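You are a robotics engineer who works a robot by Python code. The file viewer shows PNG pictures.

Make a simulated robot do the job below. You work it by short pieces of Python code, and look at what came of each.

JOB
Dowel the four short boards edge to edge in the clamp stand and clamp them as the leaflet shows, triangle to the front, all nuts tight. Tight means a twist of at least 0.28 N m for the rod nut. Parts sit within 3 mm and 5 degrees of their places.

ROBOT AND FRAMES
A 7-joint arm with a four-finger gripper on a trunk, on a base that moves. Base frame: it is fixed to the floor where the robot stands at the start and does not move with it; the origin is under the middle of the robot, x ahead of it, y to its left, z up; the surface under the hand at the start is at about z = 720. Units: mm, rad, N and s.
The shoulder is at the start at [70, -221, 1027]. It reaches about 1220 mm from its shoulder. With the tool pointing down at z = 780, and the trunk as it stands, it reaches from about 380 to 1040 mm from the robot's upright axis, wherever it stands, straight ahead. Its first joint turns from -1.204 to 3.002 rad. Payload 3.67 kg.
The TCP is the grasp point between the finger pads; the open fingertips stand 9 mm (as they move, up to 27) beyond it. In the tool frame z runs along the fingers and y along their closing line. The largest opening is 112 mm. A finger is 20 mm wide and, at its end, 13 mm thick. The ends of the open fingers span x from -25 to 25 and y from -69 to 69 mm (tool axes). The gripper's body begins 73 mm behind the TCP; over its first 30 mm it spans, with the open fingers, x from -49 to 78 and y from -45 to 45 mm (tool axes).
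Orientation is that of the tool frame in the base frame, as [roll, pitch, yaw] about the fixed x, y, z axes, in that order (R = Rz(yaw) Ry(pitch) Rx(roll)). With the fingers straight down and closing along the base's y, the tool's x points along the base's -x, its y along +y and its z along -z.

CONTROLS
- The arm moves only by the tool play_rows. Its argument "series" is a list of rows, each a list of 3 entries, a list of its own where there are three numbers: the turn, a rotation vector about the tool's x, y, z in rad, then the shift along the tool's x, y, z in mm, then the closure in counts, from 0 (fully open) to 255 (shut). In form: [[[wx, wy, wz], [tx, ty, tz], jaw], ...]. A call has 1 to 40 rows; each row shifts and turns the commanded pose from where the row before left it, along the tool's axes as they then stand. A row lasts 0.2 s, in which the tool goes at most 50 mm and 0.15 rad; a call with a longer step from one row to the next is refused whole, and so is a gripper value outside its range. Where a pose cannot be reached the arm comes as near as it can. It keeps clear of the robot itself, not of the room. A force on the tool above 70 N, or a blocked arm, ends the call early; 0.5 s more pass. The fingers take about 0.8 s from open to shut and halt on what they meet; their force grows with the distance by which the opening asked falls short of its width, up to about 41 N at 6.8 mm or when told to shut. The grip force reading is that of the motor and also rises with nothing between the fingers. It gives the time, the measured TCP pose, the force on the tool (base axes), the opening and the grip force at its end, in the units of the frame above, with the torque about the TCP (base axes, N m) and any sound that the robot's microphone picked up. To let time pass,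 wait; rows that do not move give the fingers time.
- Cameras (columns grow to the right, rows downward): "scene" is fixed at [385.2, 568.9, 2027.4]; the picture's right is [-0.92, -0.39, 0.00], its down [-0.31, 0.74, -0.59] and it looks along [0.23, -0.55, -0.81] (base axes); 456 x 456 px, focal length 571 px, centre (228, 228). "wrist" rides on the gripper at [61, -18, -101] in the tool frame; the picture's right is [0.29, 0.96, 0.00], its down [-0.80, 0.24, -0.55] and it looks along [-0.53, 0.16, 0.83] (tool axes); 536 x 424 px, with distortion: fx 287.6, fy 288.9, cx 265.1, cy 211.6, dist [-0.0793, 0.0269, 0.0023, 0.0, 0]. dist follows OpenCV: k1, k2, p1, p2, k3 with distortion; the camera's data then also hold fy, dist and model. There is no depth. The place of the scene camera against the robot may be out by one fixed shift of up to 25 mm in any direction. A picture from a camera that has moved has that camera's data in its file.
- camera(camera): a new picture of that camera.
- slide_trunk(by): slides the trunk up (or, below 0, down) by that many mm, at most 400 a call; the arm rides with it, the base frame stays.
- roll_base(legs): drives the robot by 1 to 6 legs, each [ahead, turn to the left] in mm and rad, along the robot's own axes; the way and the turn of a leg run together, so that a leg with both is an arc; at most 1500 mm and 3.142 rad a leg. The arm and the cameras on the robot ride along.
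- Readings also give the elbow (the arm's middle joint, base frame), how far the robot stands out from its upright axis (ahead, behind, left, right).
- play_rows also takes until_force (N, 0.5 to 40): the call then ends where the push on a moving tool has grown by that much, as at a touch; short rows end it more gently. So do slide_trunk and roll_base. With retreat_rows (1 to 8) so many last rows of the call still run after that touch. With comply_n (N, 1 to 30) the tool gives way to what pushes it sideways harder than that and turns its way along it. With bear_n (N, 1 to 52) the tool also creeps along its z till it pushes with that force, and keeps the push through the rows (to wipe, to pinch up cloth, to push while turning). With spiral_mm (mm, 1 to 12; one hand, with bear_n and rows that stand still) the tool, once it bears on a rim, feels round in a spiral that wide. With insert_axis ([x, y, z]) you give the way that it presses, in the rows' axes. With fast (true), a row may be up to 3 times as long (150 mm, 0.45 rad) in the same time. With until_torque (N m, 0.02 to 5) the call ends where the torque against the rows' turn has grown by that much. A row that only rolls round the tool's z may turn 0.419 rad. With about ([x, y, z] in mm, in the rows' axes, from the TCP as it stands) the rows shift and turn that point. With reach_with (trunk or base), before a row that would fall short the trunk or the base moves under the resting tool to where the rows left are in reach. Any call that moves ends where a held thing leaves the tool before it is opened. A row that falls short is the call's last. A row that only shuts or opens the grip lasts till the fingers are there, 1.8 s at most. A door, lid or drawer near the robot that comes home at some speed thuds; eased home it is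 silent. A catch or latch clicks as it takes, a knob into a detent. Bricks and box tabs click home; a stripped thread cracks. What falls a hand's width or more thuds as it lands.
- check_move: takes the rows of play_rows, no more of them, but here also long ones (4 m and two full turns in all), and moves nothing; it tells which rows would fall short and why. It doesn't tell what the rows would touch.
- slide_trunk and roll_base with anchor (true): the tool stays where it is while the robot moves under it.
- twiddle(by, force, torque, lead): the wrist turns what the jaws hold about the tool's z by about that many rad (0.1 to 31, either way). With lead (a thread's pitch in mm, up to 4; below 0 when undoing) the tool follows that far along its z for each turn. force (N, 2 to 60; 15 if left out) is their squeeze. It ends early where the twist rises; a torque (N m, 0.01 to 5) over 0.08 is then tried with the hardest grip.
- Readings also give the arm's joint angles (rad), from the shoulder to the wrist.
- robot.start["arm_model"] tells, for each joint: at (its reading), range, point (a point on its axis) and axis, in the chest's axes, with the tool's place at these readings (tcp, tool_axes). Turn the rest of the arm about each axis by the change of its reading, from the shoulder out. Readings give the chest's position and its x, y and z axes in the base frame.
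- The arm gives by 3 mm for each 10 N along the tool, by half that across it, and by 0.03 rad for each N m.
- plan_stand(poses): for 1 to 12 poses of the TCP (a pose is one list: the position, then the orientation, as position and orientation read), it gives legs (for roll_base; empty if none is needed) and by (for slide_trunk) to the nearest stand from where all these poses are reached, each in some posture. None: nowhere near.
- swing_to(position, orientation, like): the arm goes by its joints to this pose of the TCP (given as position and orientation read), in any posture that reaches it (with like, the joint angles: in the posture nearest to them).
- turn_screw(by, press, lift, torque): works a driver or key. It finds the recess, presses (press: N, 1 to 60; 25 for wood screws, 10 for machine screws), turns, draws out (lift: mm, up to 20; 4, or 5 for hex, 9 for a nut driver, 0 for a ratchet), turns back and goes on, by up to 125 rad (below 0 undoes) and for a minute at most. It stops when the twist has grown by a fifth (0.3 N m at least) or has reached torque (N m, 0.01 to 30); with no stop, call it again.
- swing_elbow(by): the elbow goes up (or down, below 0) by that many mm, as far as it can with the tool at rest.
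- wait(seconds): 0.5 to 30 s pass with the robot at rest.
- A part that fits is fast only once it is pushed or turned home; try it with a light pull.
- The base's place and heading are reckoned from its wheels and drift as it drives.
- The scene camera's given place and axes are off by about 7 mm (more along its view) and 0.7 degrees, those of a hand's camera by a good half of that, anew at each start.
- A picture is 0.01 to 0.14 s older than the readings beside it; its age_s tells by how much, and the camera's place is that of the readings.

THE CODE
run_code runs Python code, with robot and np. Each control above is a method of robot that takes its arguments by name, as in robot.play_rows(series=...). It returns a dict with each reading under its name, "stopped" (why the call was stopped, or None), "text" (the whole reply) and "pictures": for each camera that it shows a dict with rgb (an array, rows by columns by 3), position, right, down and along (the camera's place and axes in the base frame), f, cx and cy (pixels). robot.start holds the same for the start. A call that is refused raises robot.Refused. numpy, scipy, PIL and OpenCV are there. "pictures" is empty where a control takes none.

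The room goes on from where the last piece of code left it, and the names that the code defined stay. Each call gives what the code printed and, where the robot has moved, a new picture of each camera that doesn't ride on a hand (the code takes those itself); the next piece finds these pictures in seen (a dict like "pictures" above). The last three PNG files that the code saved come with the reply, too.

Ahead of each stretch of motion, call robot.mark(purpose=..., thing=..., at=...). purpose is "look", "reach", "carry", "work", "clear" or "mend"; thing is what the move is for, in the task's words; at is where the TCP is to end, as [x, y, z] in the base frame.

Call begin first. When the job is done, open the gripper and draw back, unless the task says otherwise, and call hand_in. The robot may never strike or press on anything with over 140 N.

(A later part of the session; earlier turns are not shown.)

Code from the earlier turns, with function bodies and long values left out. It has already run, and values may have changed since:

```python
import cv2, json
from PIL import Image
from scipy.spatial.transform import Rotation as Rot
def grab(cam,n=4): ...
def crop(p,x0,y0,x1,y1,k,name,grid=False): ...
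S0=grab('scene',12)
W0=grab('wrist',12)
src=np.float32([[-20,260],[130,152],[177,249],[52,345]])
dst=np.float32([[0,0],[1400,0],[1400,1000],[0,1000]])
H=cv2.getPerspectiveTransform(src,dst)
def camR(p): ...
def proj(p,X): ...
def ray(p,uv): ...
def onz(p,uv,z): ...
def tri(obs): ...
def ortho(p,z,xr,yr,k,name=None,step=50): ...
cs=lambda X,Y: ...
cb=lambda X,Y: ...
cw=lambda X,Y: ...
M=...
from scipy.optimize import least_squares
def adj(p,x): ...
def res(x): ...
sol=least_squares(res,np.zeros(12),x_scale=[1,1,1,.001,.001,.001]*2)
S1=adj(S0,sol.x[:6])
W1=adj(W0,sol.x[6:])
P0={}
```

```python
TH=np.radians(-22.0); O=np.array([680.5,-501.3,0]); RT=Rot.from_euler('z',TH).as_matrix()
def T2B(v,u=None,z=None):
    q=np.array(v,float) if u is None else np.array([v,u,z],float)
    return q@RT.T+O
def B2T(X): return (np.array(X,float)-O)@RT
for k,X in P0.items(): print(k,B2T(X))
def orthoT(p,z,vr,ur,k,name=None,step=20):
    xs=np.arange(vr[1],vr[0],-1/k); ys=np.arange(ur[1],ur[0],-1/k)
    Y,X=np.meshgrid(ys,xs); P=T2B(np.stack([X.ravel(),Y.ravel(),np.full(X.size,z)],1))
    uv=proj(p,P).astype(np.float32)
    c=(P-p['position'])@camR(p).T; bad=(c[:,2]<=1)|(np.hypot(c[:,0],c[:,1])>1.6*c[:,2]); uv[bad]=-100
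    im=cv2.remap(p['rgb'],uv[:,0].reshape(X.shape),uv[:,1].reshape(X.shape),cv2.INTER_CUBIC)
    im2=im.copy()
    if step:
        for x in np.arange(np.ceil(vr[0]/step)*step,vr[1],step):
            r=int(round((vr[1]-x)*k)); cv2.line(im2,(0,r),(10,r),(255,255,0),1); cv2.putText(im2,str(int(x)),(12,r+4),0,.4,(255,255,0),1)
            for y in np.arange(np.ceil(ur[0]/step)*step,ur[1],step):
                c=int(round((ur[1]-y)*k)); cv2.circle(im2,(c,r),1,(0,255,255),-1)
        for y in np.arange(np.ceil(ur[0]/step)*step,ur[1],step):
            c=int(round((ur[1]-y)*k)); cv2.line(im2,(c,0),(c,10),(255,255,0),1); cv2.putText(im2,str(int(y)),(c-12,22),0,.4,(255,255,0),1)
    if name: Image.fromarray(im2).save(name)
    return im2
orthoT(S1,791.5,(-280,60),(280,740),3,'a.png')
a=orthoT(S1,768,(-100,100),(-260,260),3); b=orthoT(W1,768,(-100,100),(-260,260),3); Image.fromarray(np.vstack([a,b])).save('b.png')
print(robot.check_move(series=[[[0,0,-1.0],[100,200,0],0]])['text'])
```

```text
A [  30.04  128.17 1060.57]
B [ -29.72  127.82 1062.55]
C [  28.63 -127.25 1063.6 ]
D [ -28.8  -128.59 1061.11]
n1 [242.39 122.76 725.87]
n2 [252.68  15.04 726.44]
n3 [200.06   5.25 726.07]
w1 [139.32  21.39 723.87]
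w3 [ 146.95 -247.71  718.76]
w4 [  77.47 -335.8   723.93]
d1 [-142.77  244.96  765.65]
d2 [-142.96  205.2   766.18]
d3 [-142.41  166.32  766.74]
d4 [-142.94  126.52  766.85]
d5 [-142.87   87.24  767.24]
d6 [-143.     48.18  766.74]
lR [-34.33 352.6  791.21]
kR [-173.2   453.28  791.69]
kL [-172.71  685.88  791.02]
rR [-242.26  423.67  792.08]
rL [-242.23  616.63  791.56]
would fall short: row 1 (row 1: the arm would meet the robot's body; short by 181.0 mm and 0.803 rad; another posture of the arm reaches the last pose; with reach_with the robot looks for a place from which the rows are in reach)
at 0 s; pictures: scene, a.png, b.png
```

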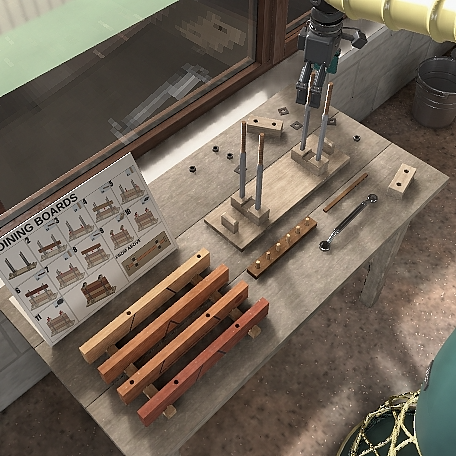

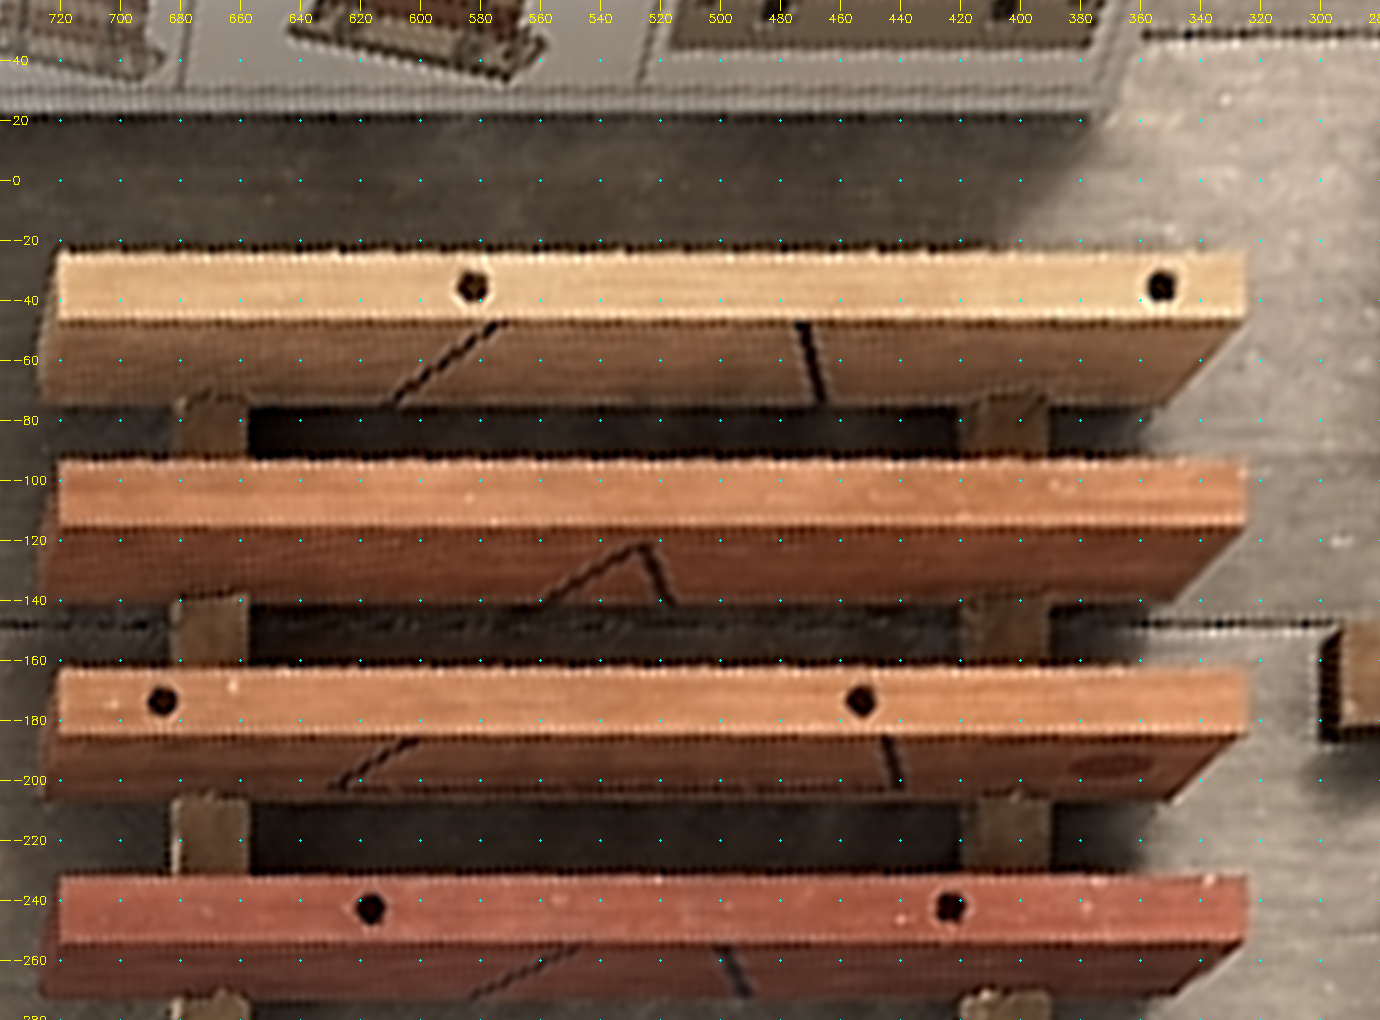

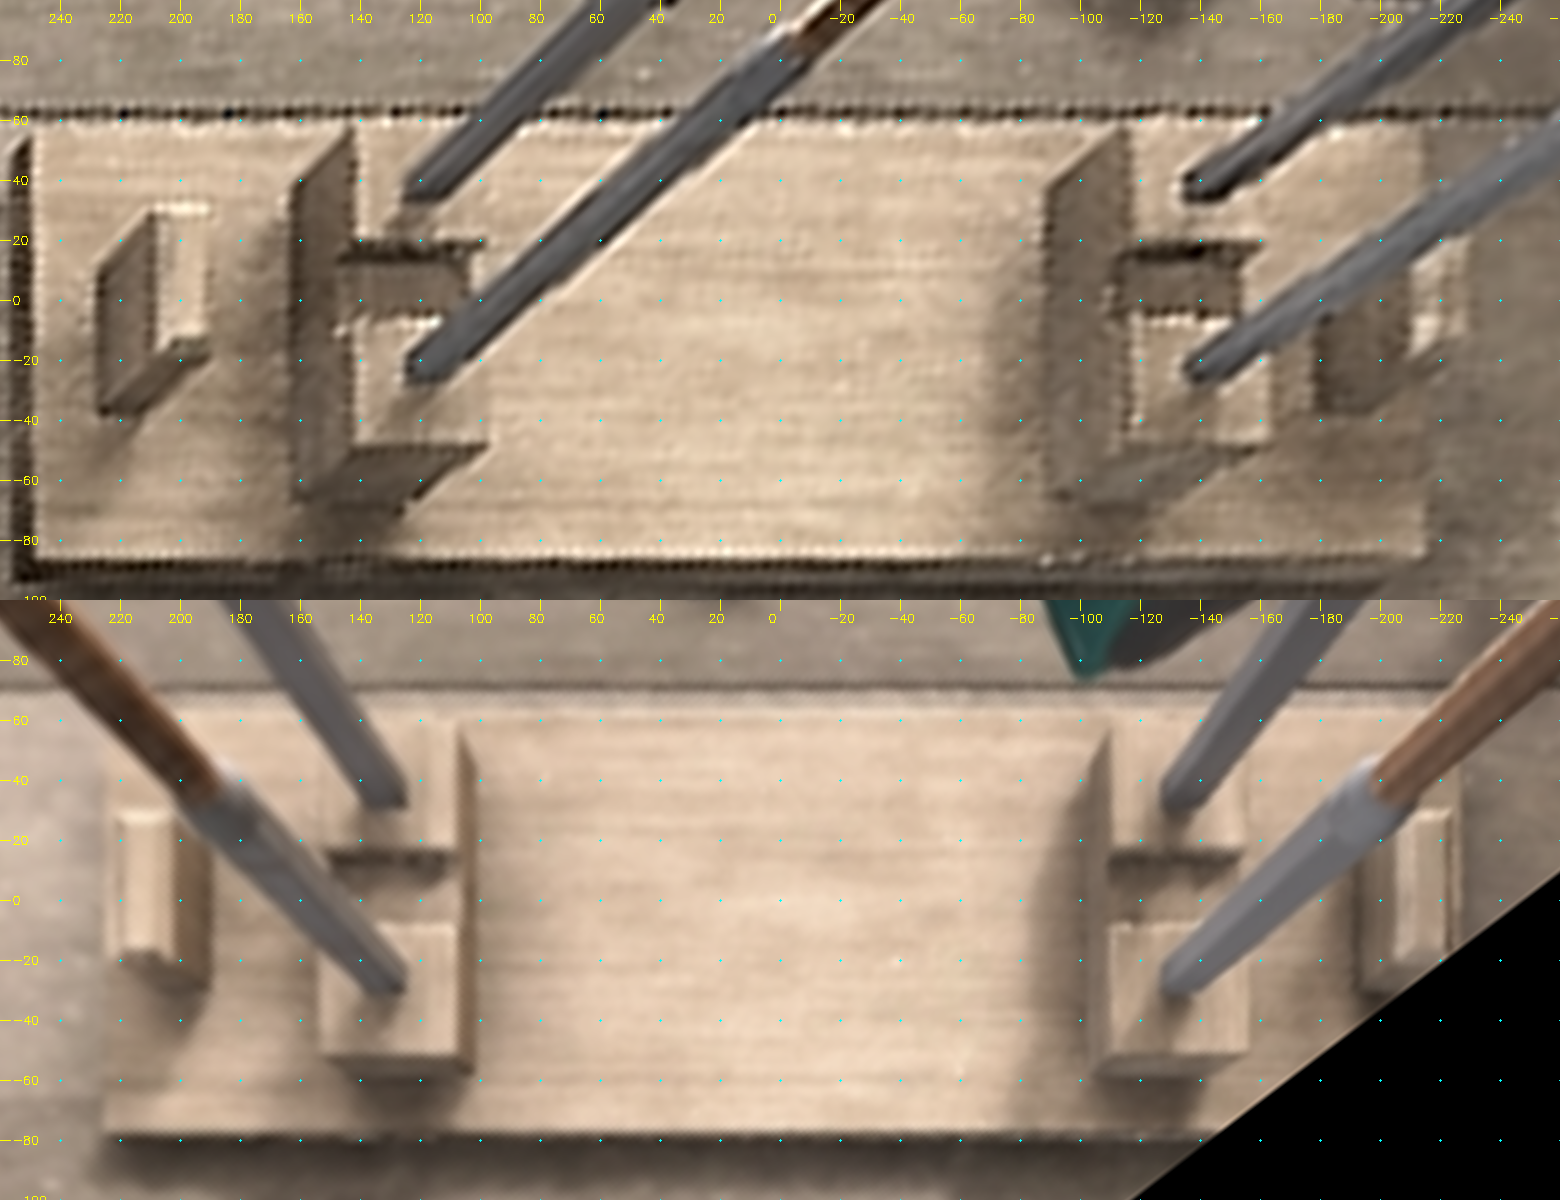

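```python
AM=robot.start['arm_model']; q0=np.array(AM['at']); JP=np.array(AM['point']); JA=np.array(AM['axis']); JR=np.array(AM['range'])
def fk(q,chest=np.array([0.2,-0.7,1026.7])):
    R=np.eye(3); t=np.zeros(3); pts=[]; ax=[]
    for i in range(7):
        pts.append(R@JP[i]+t+chest); ax.append(R@JA[i])
        Ri=Rot.from_rotvec(JA[i]/np.linalg.norm(JA[i])*(q[i]-q0[i])).as_matrix()
        t=t+R@(JP[i]-Ri@JP[i]); R=R@Ri
    return R@np.array(AM['tcp'])+t+chest, R@np.array(AM['tool_axes']).T, np.array(pts), np.array(ax)
def Rdown(hd,tilt=0.0,roll=0.0):
    # hd: heading (deg) of the tool's x in the table frame (0=+v, 90=+u); tilt (deg) about tool y; roll about tool x
    h=np.radians(hd)+TH; x=np.array([np.cos(h),np.sin(h),0]); z=np.array([0,0,-1.]); y=np.cross(z,x)
    return np.stack([x,y,z],1)@Rot.from_euler('y',tilt,degrees=True).as_matrix()@Rot.from_euler('x',roll,degrees=True).as_matrix()
def eul(R): return Rot.from_matrix(R).as_euler('xyz')
def pose(r): return np.array(r['position'],float), Rot.from_euler('xyz',r['orientation']).as_matrix()
last=robot.start
def rel(p,R,p2,R2,jaw): return [list(map(float,Rot.from_matrix(R.T@R2).as_rotvec())),list(map(float,R.T@(p2-p))),jaw]
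def chk(ws,start=None):
    p,R=start or pose(last); rows=[]
    for p2,R2 in ws: rows.append(rel(p,R,np.array(p2),R2,0)); p,R=np.array(p2),R2
    return robot.check_move(series=rows)
for hd in (90,270):
    r=chk([(T2B(-173,523,1000),Rdown(hd)),(T2B(-173,523,785),Rdown(hd))]); print(hd,r)
    ps_=[list(T2B(v,523,785))+list(eul(Rdown(hd))) for v in(-242,-173,-35)]+[list(T2B(0,0,z))+list(eul(Rdown(hd))) for z in(815,1140)]+[list(T2B(*x))+list(eul(Rdown(hd))) for x in[(242,123,745),(252,15,745),(220,-270,745),(-240,-300,760),(-143,245,780),(-143,48,780),(-173,400,1150)]]
    print(robot.plan_stand(poses=[[float(a) for a in x] for x in ps_])['text'])
```

```text
90 {'stopped': None, 'text': "would fall short: row 1 (row 1: the arm would meet the robot's body; short by 74.0 mm and 0.279 rad; another posture of the arm reaches the last pose; with reach_with the robot looks for a place from which the rows are in reach)", 'would fall short': "row 1 (row 1: the arm would meet the robot's body; short by 74.0 mm and 0.279 rad; another posture of the arm reaches the last pose; with reach_with the robot looks for a place from which the rows are in reach)", 'pictures': {}}
legs: [[150.0, 0.0]]
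by: 0.0
270 {'stopped': None, 'text': 'every row is in reach', 'every row is in reach': '', 'pictures': {}}
legs: [[150.0, 0.0]]
by: 0.0
at 0 s; pictures: scene
```

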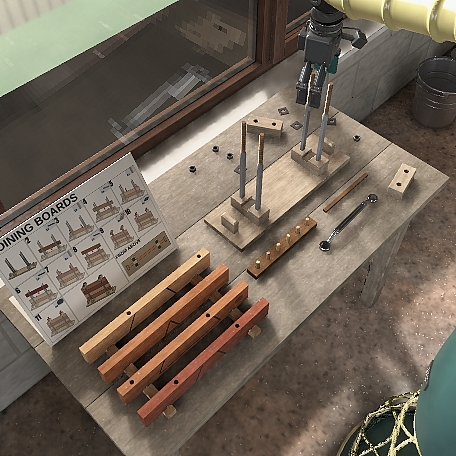

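```python
def ps1(x,R): 
    r=robot.plan_stand(poses=[[float(a) for a in list(T2B(*x))+list(eul(R))]]); return r['text'].replace('\n',' ')
for x in [(-242,523,800),(-173,523,800),(-35,523,800),(0,0,815),(0,0,1140),(242,123,745),(252,15,745),(200,5,745),(220,-270,745),(190,-180,760),(-240,-300,760),(-143,245,780),(-143,48,780),(-173,400,1150),(30,128,1080),(30,-128,1080)]:
    print(x,T2B(*x),'|',ps1(x,Rdown(270)),'|',chk([(T2B(x[0],x[1],1150),Rdown(270)),(T2B(*x),Rdown(270))])['text'][:230])
```

```text
(-242, 523, 800) [652.04  74.27 800.  ] | legs: [] by: 0.0 | would fall short: row 1, 2 (row 1: the arm would meet the robot's body; short by 407.0 mm and 0.96 rad; another posture of the arm reaches the last pose; with reach_with the robot looks for a place from which the rows are in reach
(-173, 523, 800) [716.02  48.42 800.  ] | legs: [] by: 0.0 | every row is in reach
(-35, 523, 800) [843.97  -3.27 800.  ] | legs: [] by: 0.0 | every row is in reach
(0, 0, 815) [ 680.5 -501.3  815. ] | legs: [] by: 0.0 | every row is in reach
(0, 0, 1140) [ 680.5 -501.3 1140. ] | legs: [] by: 0.0 | every row is in reach
(242, 123, 745) [ 950.96 -477.91  745.  ] | legs: [[150.0, 0.0]] by: 0.0 | every row is in reach
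(252, 15, 745) [ 919.77 -581.79  745.  ] | legs: [[150.0, 0.0]] by: 0.0 | every row is in reach
(200, 5, 745) [ 867.81 -571.59  745.  ] | legs: [[75.0, 0.0]] by: 0.0 | every row is in reach
(220, -270, 745) [ 783.34 -834.05  745.  ] | legs: [[0.0, -1.107], [167.7, 0.0], [0.0, 1.107]] by: 0.0 | every row is in reach
(190, -180, 760) [ 789.24 -739.37  760.  ] | legs: [[0.0, -0.785], [106.1, 0.0], [0.0, 0.785]] by: 0.0 | every row is in reach
(-240, -300, 760) [ 345.59 -689.55  760.  ] | legs: [] by: 0.0 | every row is in reach
(-143, 245, 780) [ 639.69 -220.57  780.  ] | legs: [] by: 0.0 | would fall short: row 1 (row 1: the arm would meet the robot's body; short by 39.0 mm and 0.227 rad; another posture of the arm reaches the last pose; with reach_with the robot looks for a place from which the rows are in reach)
(-143, 48, 780) [ 565.89 -403.23  780.  ] | legs: [] by: 0.0 | every row is in reach
(-173, 400, 1150) [ 669.94  -65.62 1150.  ] | legs: [] by: 0.0 | would fall short: row 1, 2 (row 1: the arm would meet the robot's body; short by 237.0 mm and 0.785 rad; another posture of the arm reaches the last pose; with reach_with the robot looks for a place from which the rows are in reac
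(30, 128, 1080) [ 756.27 -393.86 1080.  ] | legs: [] by: 0.0 | every row is in reach
(30, -128, 1080) [ 660.37 -631.22 1080.  ] | legs: [] by: 0.0 | every row is in reach
at 0 s; pictures: scene
```

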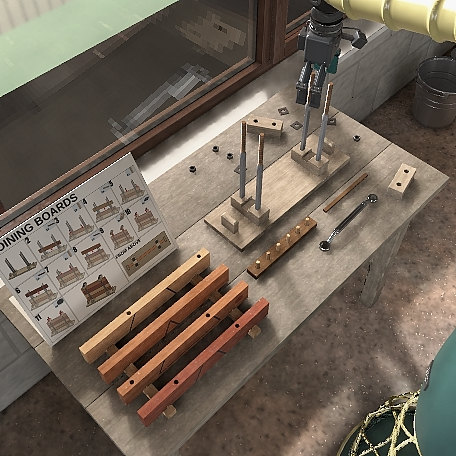

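```python
def ik(p,R,qs,fix=None,w=0.5):
    def f(q):
        a,b,pts,_=fk(q); r=list(a-p)+list(300*Rot.from_matrix(R.T@b).as_rotvec())+list(w*(q-qs))
        if fix: r.append(300*(q[fix[0]]-fix[1]))
        return r
    s=least_squares(f,np.clip(qs,JR[:,0]+1e-3,JR[:,1]-1e-3),bounds=(JR[:,0],JR[:,1])); a,b,pts,_=fk(s.x)
    return s.x,np.linalg.norm(a-p),pts[3]
for x in [(-160,300,1020),(-173,523,800),(-242,523,800),(-100,200,1130),(0,0,1130),(0,0,815)]:
    for q2 in (0,0.3,0.6):
        q,e,el=ik(T2B(*x),Rdown(270),q0,(1,q2)); print(x,q,round(e,1),el.round())
print(fk(q0)[0])
```

```text
(-160, 300, 1020) [ 2.85 -0.    0.12  1.97 -0.04 -0.89 -1.05] 0.0 [ 252. -217. 1515.]
(-160, 300, 1020) [ 2.78  0.3   0.36  1.97 -0.48 -0.98 -0.65] 0.0 [ 279. -363. 1483.]
(-160, 300, 1020) [ 2.58  0.6   0.71  1.97 -0.86 -1.21 -0.32] 0.0 [ 328. -496. 1387.]
(-173, 523, 800) [ 2.31 -0.    0.55  1.74 -0.61 -0.74 -0.32] 0.0 [ 475. -203. 1354.]
(-173, 523, 800) [ 2.02  0.3   0.98  1.74 -1.18 -1.1   0.03] 0.0 [ 534. -346. 1229.]
(-173, 523, 800) [ 1.56  0.49  1.57  1.8  -1.58 -1.52  0.12] 19.3 [ 546. -434. 1023.]
(-242, 523, 800) [ 2.34 -0.    0.63  1.87 -0.7  -0.71 -0.15] 0.0 [ 463. -200. 1369.]
(-242, 523, 800) [ 2.01  0.3   1.05  1.87 -1.24 -1.1   0.19] 0.0 [ 535. -345. 1227.]
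(-242, 523, 800) [ 1.56  0.48  1.57  1.92 -1.58 -1.52  0.26] 21.2 [ 548. -429. 1022.]
(-100, 200, 1130) [ 2.92  0.   -0.11  1.8   0.03 -1.12 -1.31] 0.0 [ 218. -226. 1527.]
(-100, 200, 1130) [ 2.92  0.3   0.15  1.8  -0.35 -1.17 -0.96] 0.0 [ 216. -370. 1505.]
(-100, 200, 1130) [ 2.81  0.6   0.48  1.8  -0.69 -1.35 -0.65] 0.0 [ 244. -501. 1431.]
(0, 0, 1130) [ 2.74  0.   -0.57  1.61  0.23 -1.2  -1.81] 0.0 [ 301. -241. 1494.]
(0, 0, 1130) [ 2.87  0.3  -0.25  1.61 -0.23 -1.2  -1.43] 0.0 [ 236. -384. 1494.]
(0, 0, 1130) [ 2.9   0.6   0.06  1.61 -0.62 -1.33 -1.12] 0.0 [ 207. -514. 1437.]
(0, 0, 815) [ 2.36  0.   -0.58  1.82  0.62 -0.73 -2.11] 0.0 [ 458. -242. 1375.]
(0, 0, 815) [ 2.51  0.3  -0.31  1.82 -0.07 -0.63 -1.56] 0.0 [ 391. -386. 1403.]
(0, 0, 815) [ 2.57  0.6  -0.08  1.82 -0.68 -0.75 -1.07] 0.0 [ 331. -518. 1367.]
[ 603.  -418.5 1206.2]
at 0 s; pictures: none, as the robot has not moved
```

```python
VIEWS={}
def show(r,full=False):
    global last
    last=r; p,R=pose(r); hd=np.degrees(np.arctan2(*(RT.T@R[:,0])[[1,0]]))%360
    print('t',r['time'],'T',B2T(p),'hd',round(hd,2),'zT',np.round(RT.T@R[:,2],4).tolist(),'F_T',RT.T@np.array(r['force']),'M_T',np.round(RT.T@np.array(r['moment']),3).tolist(),'open',r['opening'],'gf',r['grip_force'],'stop',r['stopped'])
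    if full: print(r['text'])
    else:
        known=('time','position','orientation','force','moment','opening','grip_force','joint angles','elbow','trunk travel','robot x','stands out','chest')
        ex=[l for l in r['text'].split('\n') if not l.startswith(known)]
        print('   q',r['joint angles'],'chestz',r['chest position'][2],ex if ex else '')
    return r
def snap(name,n=6):
    p=grab('wrist',n); p['tcp'],p['R']=pose(last); p['opening']=last['opening']; VIEWS[name]=p; return p
def mark(purpose,thing,xT): robot.mark(purpose=purpose,thing=thing,at=[float(round(a,1)) for a in T2B(xT)])
mark('reach','first board (with the knot)',[-173,523,795])
tp=T2B(-160,300,1020); ql,_,_=ik(tp,Rdown(270),q0,(1,.3))
for s in np.linspace(0,1,6): print(B2T(fk(q0+(ql-q0)*s)[0]))
show(robot.swing_to(position=tp.tolist(),orientation=eul(Rdown(270)).tolist(),like=ql.tolist()),True)
p=snap('v1'); crop(p,0,0,536,424,2.5,'w.png',20)
```

```text
[-102.87   47.74 1206.2 ]
[ -99.29   91.05 1141.78]
[-104.79  139.03 1089.62]
[-117.54  190.77 1051.12]
[-136.25  245.04 1027.52]
[-160.  300. 1020.]
t 2.5 T [-160.3   300.64 1019.6 ] hd 269.87 zT [0.0016, -0.003, -1.0] F_T [-2.14  0.22 -0.7 ] M_T [-0.032, -0.002, 0.0] open 112.2 gf 0.1 stop None
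time: 2.5
position: [644.5, -162.5, 1019.6]
orientation: [-3.14, -0.003, -1.957]
force: [-1.9, 1.0, -0.7]
moment: [-0.03, 0.01, 0.0]
opening: 112.2
grip_force: 0.1
joint angles: [2.784, 0.288, 0.354, 1.967, -0.469, -0.974, -0.656]
elbow: [279.9, -357.3, 1485.5]
trunk travel left (down, up): [-475.0, 365.0]
robot x, y, heading: [2.2, -2.1, 0.002]
stands out: [725.0, 280.0, 300.0, 440.0]
chest position: [0.3, -0.6, 1026.9]
chest axes: [[1.0, 0.0, -0.0002], [0.0, 1.0, 0.0002], [0.0002, -0.0002, 1.0]]
at 3 s; pictures: scene, w.png
```

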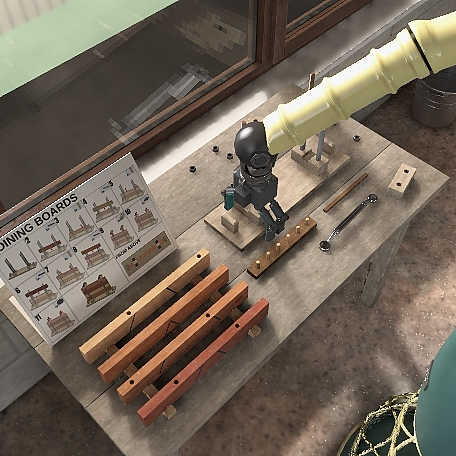

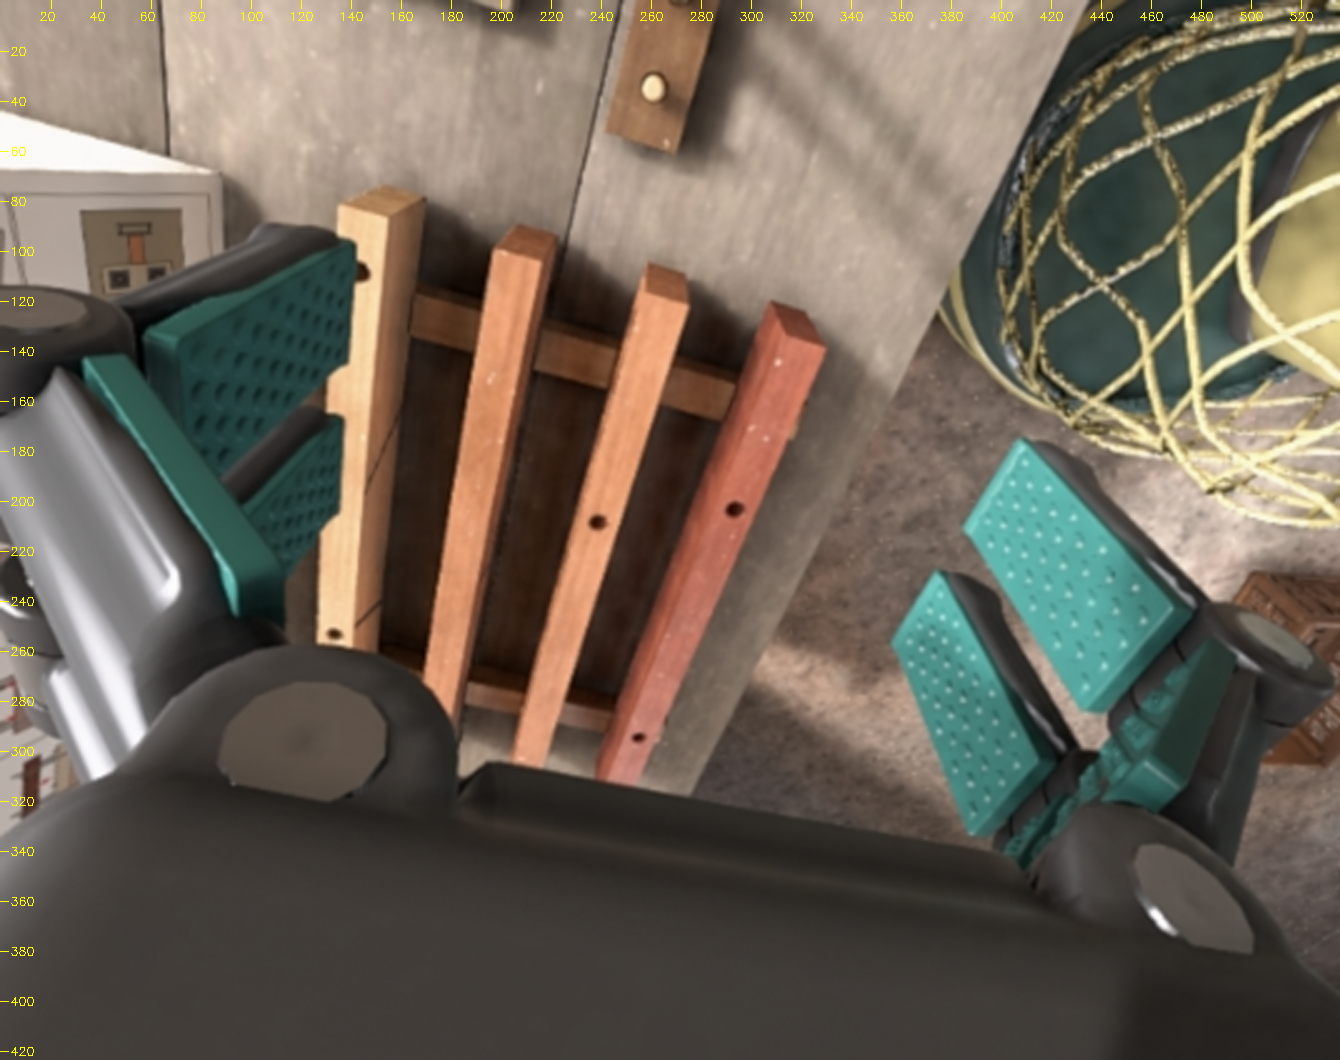

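```python
W0['tcp'],W0['R']=pose(robot.start); W0['opening']=112.2; VIEWS['v0']=W0
for k,p in VIEWS.items(): print(k,p['R'].T@(p['position']-p['tcp']),np.round(camR(p)@p['R'],4).tolist())
def blob(p,uv,rad,dark=True,ch=None):
    g=p['rgb'].astype(float); g=g[...,0] if ch is None else ch(g)
    c=np.array(uv,float)
    for it in range(4):
        x0,y0=int(c[0])-int(rad)-3,int(c[1])-int(rad)-3; n=2*int(rad)+8
        yy,xx=np.mgrid[y0:y0+n,x0:x0+n]; ok=(xx>=0)&(yy>=0)&(xx<g.shape[1])&(yy<g.shape[0])
        s=g[np.clip(yy,0,g.shape[0]-1),np.clip(xx,0,g.shape[1]-1)]; d=np.hypot(xx-c[0],yy-c[1])
        if not dark: s=-s
        bg=np.median(s[(d>rad-1)&(d<=rad+.5)&ok]); lo=np.percentile(s[(d<=rad)&ok],12)
        w=np.clip((bg-s)/(bg-lo)*1.6-.3,0,1)*(d<=rad)*ok
        c=np.array([(w*xx).sum(),(w*yy).sum()])/w.sum()
    return c
def tiles(items,name,h=14,k=8,cols=7):
    ims=[]
    for p,uv,lab in items:
        Mx=np.float32([[k,0,(h-uv[0])*k],[0,k,(h-uv[1])*k]]); im=cv2.warpAffine(p['rgb'],Mx,(2*h*k,2*h*k),flags=cv2.INTER_CUBIC)
        c=h*k; cv2.line(im,(c-5,c),(c+5,c),(0,255,255),1); cv2.line(im,(c,c-5),(c,c+5),(0,255,255),1); cv2.putText(im,lab,(3,14),0,.45,(255,255,0),1); ims.append(im)
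    while len(ims)%cols: ims.append(ims[0]*0)
    Image.fromarray(np.vstack([np.hstack(ims[i:i+cols]) for i in range(0,len(ims),cols)])).save(name)
VIEWS['s0']=S0
OBS={}
def add(view,name,uv,sig=.4): OBS[(view,name)]=(np.array(uv,float),sig)
for k,(a,b) in M.items():
    if k in('lR','kR','kL','rR','rL'):
        a=blob(S0,a,3.5); b=blob(W0,b,4)
    if k[0]=='d': b=blob(W0,b,5.5,False,lambda g:g[...,1])
    sg=.25 if k[0] in 'lkr' else .6
    add('s0',k,a,sg); add('v0',k,b,sg)
add('s0','lL',blob(S0,cb(352,467),3.5),.25)
c25=lambda X,Y:(X/2.5-.5,Y/2.5-.5); p=VIEWS['v1']
for k,xy,r in[('kR',(598,522),5.5),('rR',(734,509),5.5),('rL',(638,737),4),('lL',(334,634),4)]: add('v1',k,blob(p,c25(*xy),r),.25)
add('v1','d1',blob(p,c25(653,87),7,False,lambda g:g[...,1]),.6)
tiles([(VIEWS[v],uv,v+' '+n) for (v,n),(uv,s) in OBS.items()],'t.png',h=10,k=8,cols=9)
crop(p,80,80,170,200,8,'a.png',10); crop(p,345,165,485,345,6,'b.png',10)
```

```text
v1 [  61.36  -19.38 -101.39] [[0.2921, 0.9564, -0.0019], [-0.7967, 0.2421, -0.5538], [-0.5292, 0.1632, 0.8327]]
v0 [  60.19  -18.68 -100.55] [[0.2897, 0.9571, -0.0015], [-0.7974, 0.2404, -0.5534], [-0.5294, 0.1615, 0.8329]]
at 3 s; pictures: t.png, a.png, b.png
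```

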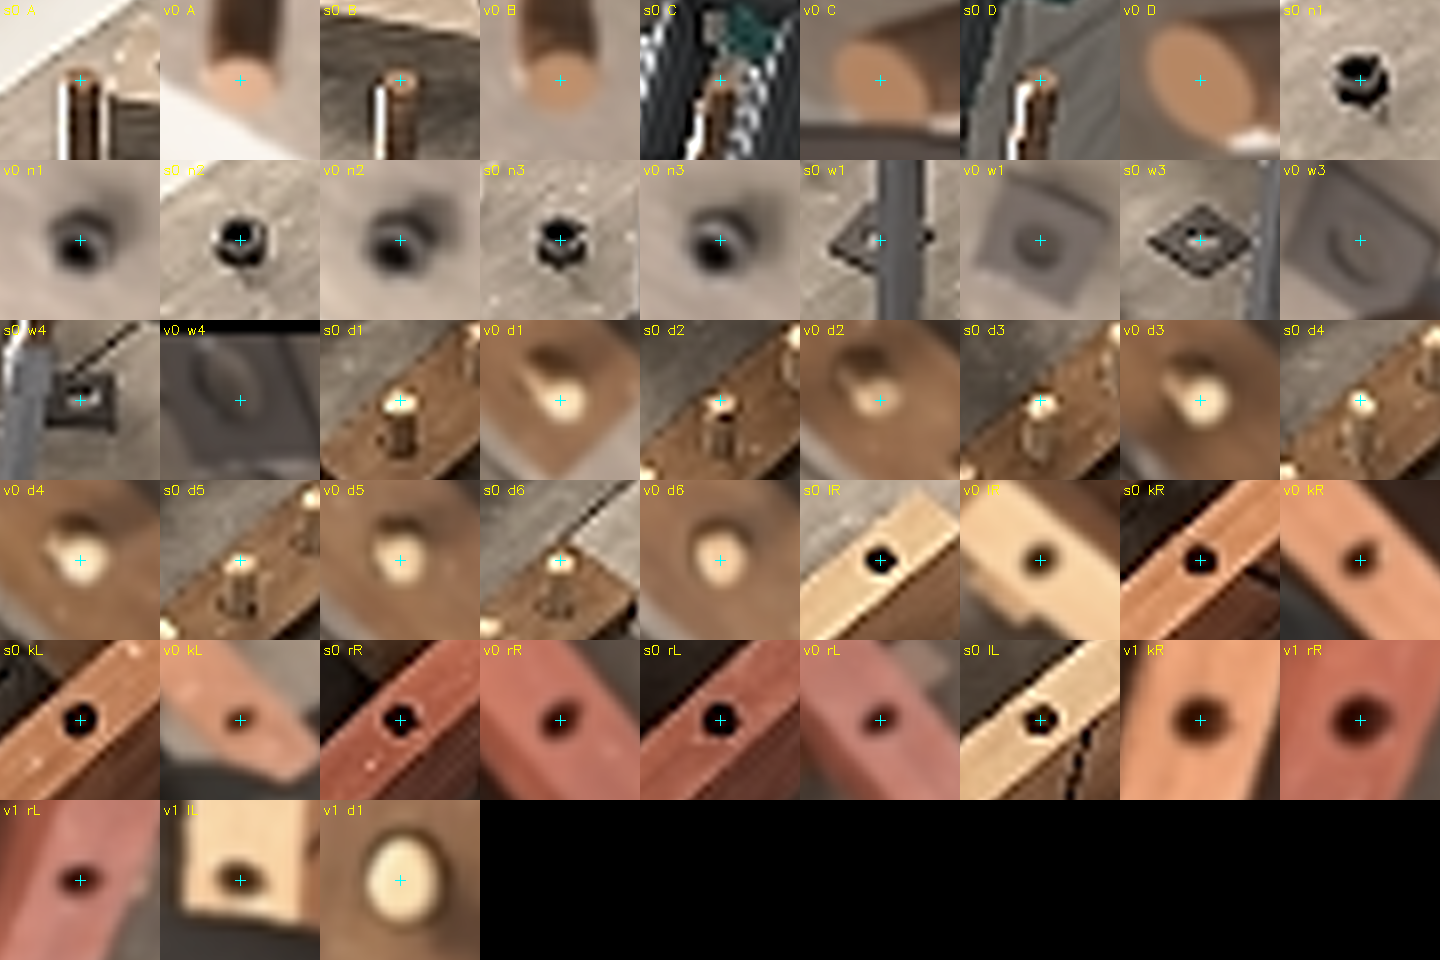

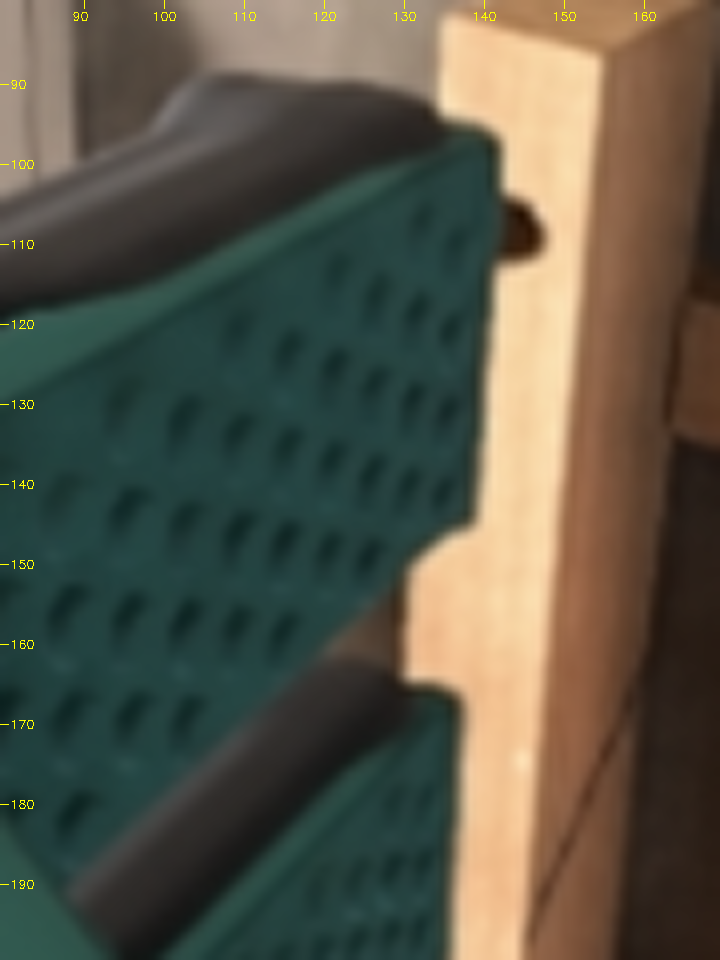

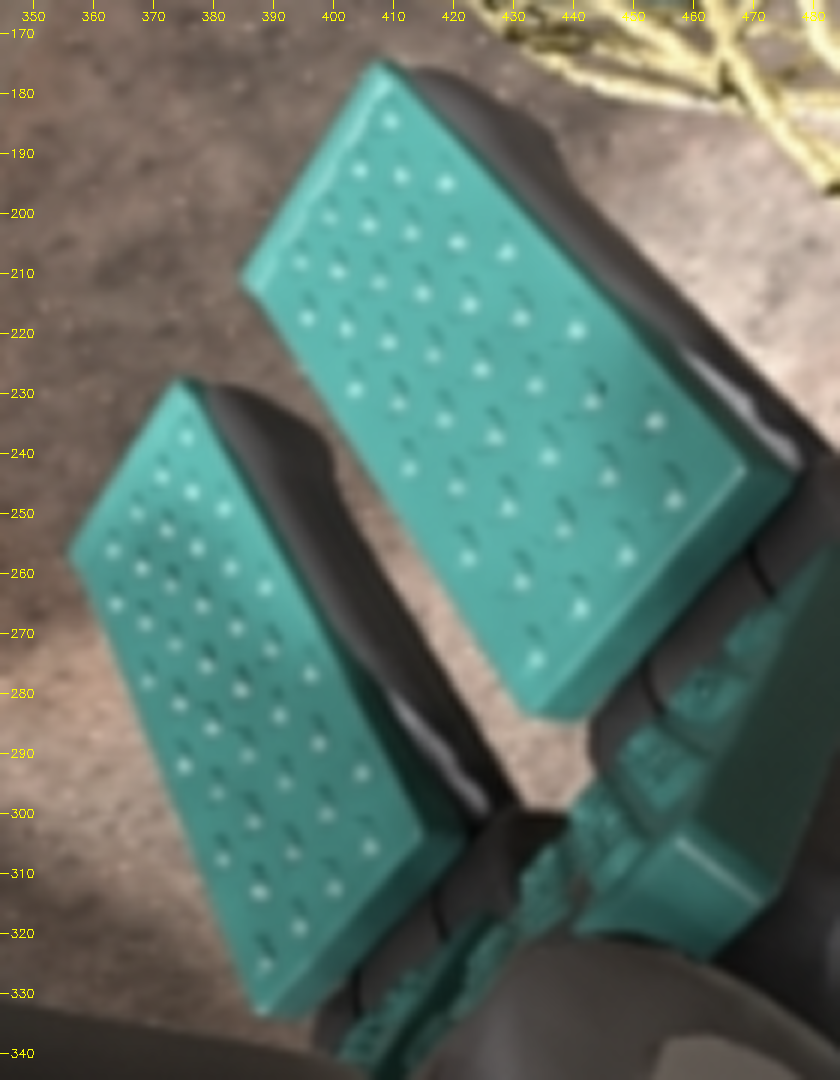

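```python
from scipy.spatial.transform import Slerp
def jaw(mm): return float(np.clip(255*(1-mm/112.2),0,255))
CMD={'jaw':0.0}
def plan(ws,j=None,vmax=45,wmax=.13,start=None,jspan=(0,1),ease=True):
    # ws: list of (base position, R); polyline with rounded corners, resampled to rows
    p,R=start or pose(last); P=[p]+[np.array(w[0],float) for w in ws]; Rs=[R]+[w[1] for w in ws]
    d=[max(np.linalg.norm(P[i+1]-P[i])/vmax,Rot.from_matrix(Rs[i].T@Rs[i+1]).magnitude()/wmax,1e-3) for i in range(len(ws))]
    s=np.r_[0,np.cumsum(d)]; L=s[-1]; sl=Slerp(s,Rot.from_matrix(np.array(Rs)))
    n=int(np.ceil(L))
    if ease and L>1.5: n=int(np.ceil(L+1)); w=np.r_[.55,np.ones(n-2),.45]
    else: n=max(n,1); w=np.ones(n)
    ss=np.minimum(np.cumsum(w)/w.sum()*L,L); P=np.array(P); rows=[]; j0=CMD['jaw']; j1=j0 if j is None else j
    for i,x in enumerate(ss):
        p2=np.array([np.interp(x,s,P[:,k]) for k in range(3)]); R2=sl(x).as_matrix()
        f=np.clip(((i+1)/n-jspan[0])/(jspan[1]-jspan[0]),0,1)
        rows.append(rel(p,R,p2,R2,float(j0+(j1-j0)*f))); p,R=p2,R2
    return rows
def play(rows,**kw):
    r=robot.play_rows(series=rows,**kw); CMD['jaw']=rows[-1][2]; return show(r)
def go(ws,j=None,vmax=45,wmax=.13,jspan=(0,1),check=True,start=None,**kw):
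    ws=[(T2B(w[0]),w[1]) for w in ws]; rows=plan(ws,j,vmax,wmax,start,jspan)
    if check:
        c=robot.check_move(series=rows)
        if 'every row' not in c['text']: print('NOT RUN',c['text']); return None
    return play(rows,**kw)
go([((-173,470,900),Rdown(270))],j=jaw(56))
p=snap('v2'); crop(p,0,0,536,424,2.5,'w.png',20)
for k,p in VIEWS.items():
    if 'R' in p: print(k,p['R'].T@(p['position']-p['tcp']),np.round(camR(p)@p['R'],4).tolist())
```

```text
t 4.1 T [-174.44  469.65  903.1 ] hd 270.16 zT [-0.0036, 0.003, -1.0] F_T [ 0.13 -0.06 -0.4 ] M_T [0.002, 0.022, -0.01] open 56.1 gf 0.0 stop None
   q [2.522, 0.03, 0.475, 1.826, -0.403, -0.803, -0.52] chestz 1026.9 ["joints allow a turn about the tool's z of: [1.396, -2.967]"]
v1 [  61.36  -19.38 -101.39] [[0.2921, 0.9564, -0.0019], [-0.7967, 0.2421, -0.5538], [-0.5292, 0.1632, 0.8327]]
v0 [  60.19  -18.68 -100.55] [[0.2897, 0.9571, -0.0015], [-0.7974, 0.2404, -0.5534], [-0.5294, 0.1615, 0.8329]]
v2 [ 60.39 -21.06 -99.26] [[0.2884, 0.9574, 0.0005], [-0.7972, 0.2405, -0.5539], [-0.5305, 0.1593, 0.8327]]
at 4 s; pictures: scene, w.png
```

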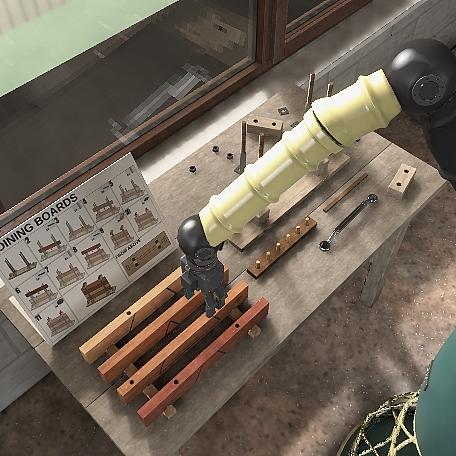

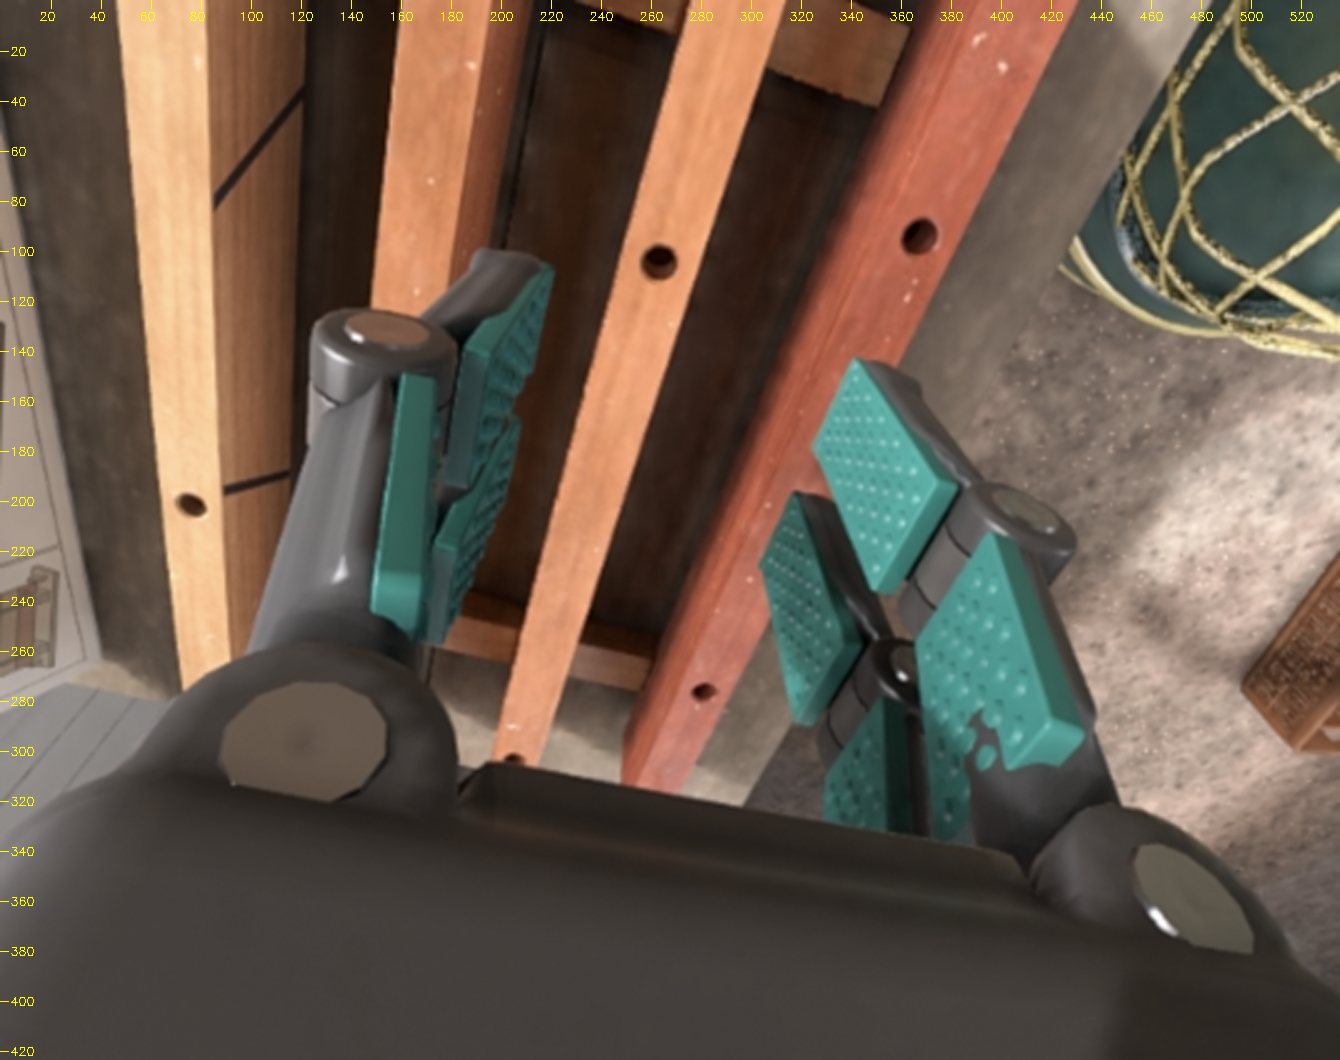

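```python
show(robot.wait(seconds=.5)); p=snap('v2')
print(p['R'].T@(p['position']-p['tcp']),np.round(camR(p)@p['R'],4).tolist())
for k,xy,r in[('kR',(659,262),10),('rR',(920,236),10),('rL',(703,692),6.5),('lL',(192,504),8)]: add('v2',k,blob(p,c25(*xy),r),.3)
tiles([(VIEWS[v],uv,v+' '+n) for (v,n),(uv,s) in OBS.items() if v=='v2'],'t.png',h=14,k=8,cols=4)
crop(p,290,130,400,300,6,'b.png',10);crop(p,160,90,240,270,6,'a.png',10)
```

```text
t 4.6 T [-174.34  469.69  902.7 ] hd 270.16 zT [-0.0036, 0.005, -1.0] F_T [-0.01  1.62  0.1 ] M_T [0.032, 0.002, -0.03] open 56.1 gf 0.1 stop None
   q [2.522, 0.031, 0.475, 1.827, -0.405, -0.799, -0.52] chestz 1026.9 ['mean force: [-0.34, 0.17, -0.27]']
[ 60.42 -21.04 -99.28] [[0.2889, 0.9573, 0.0009], [-0.797, 0.241, -0.5539], [-0.5305, 0.1593, 0.8326]]
at 5 s; pictures: scene, t.png, b.png, a.png
```

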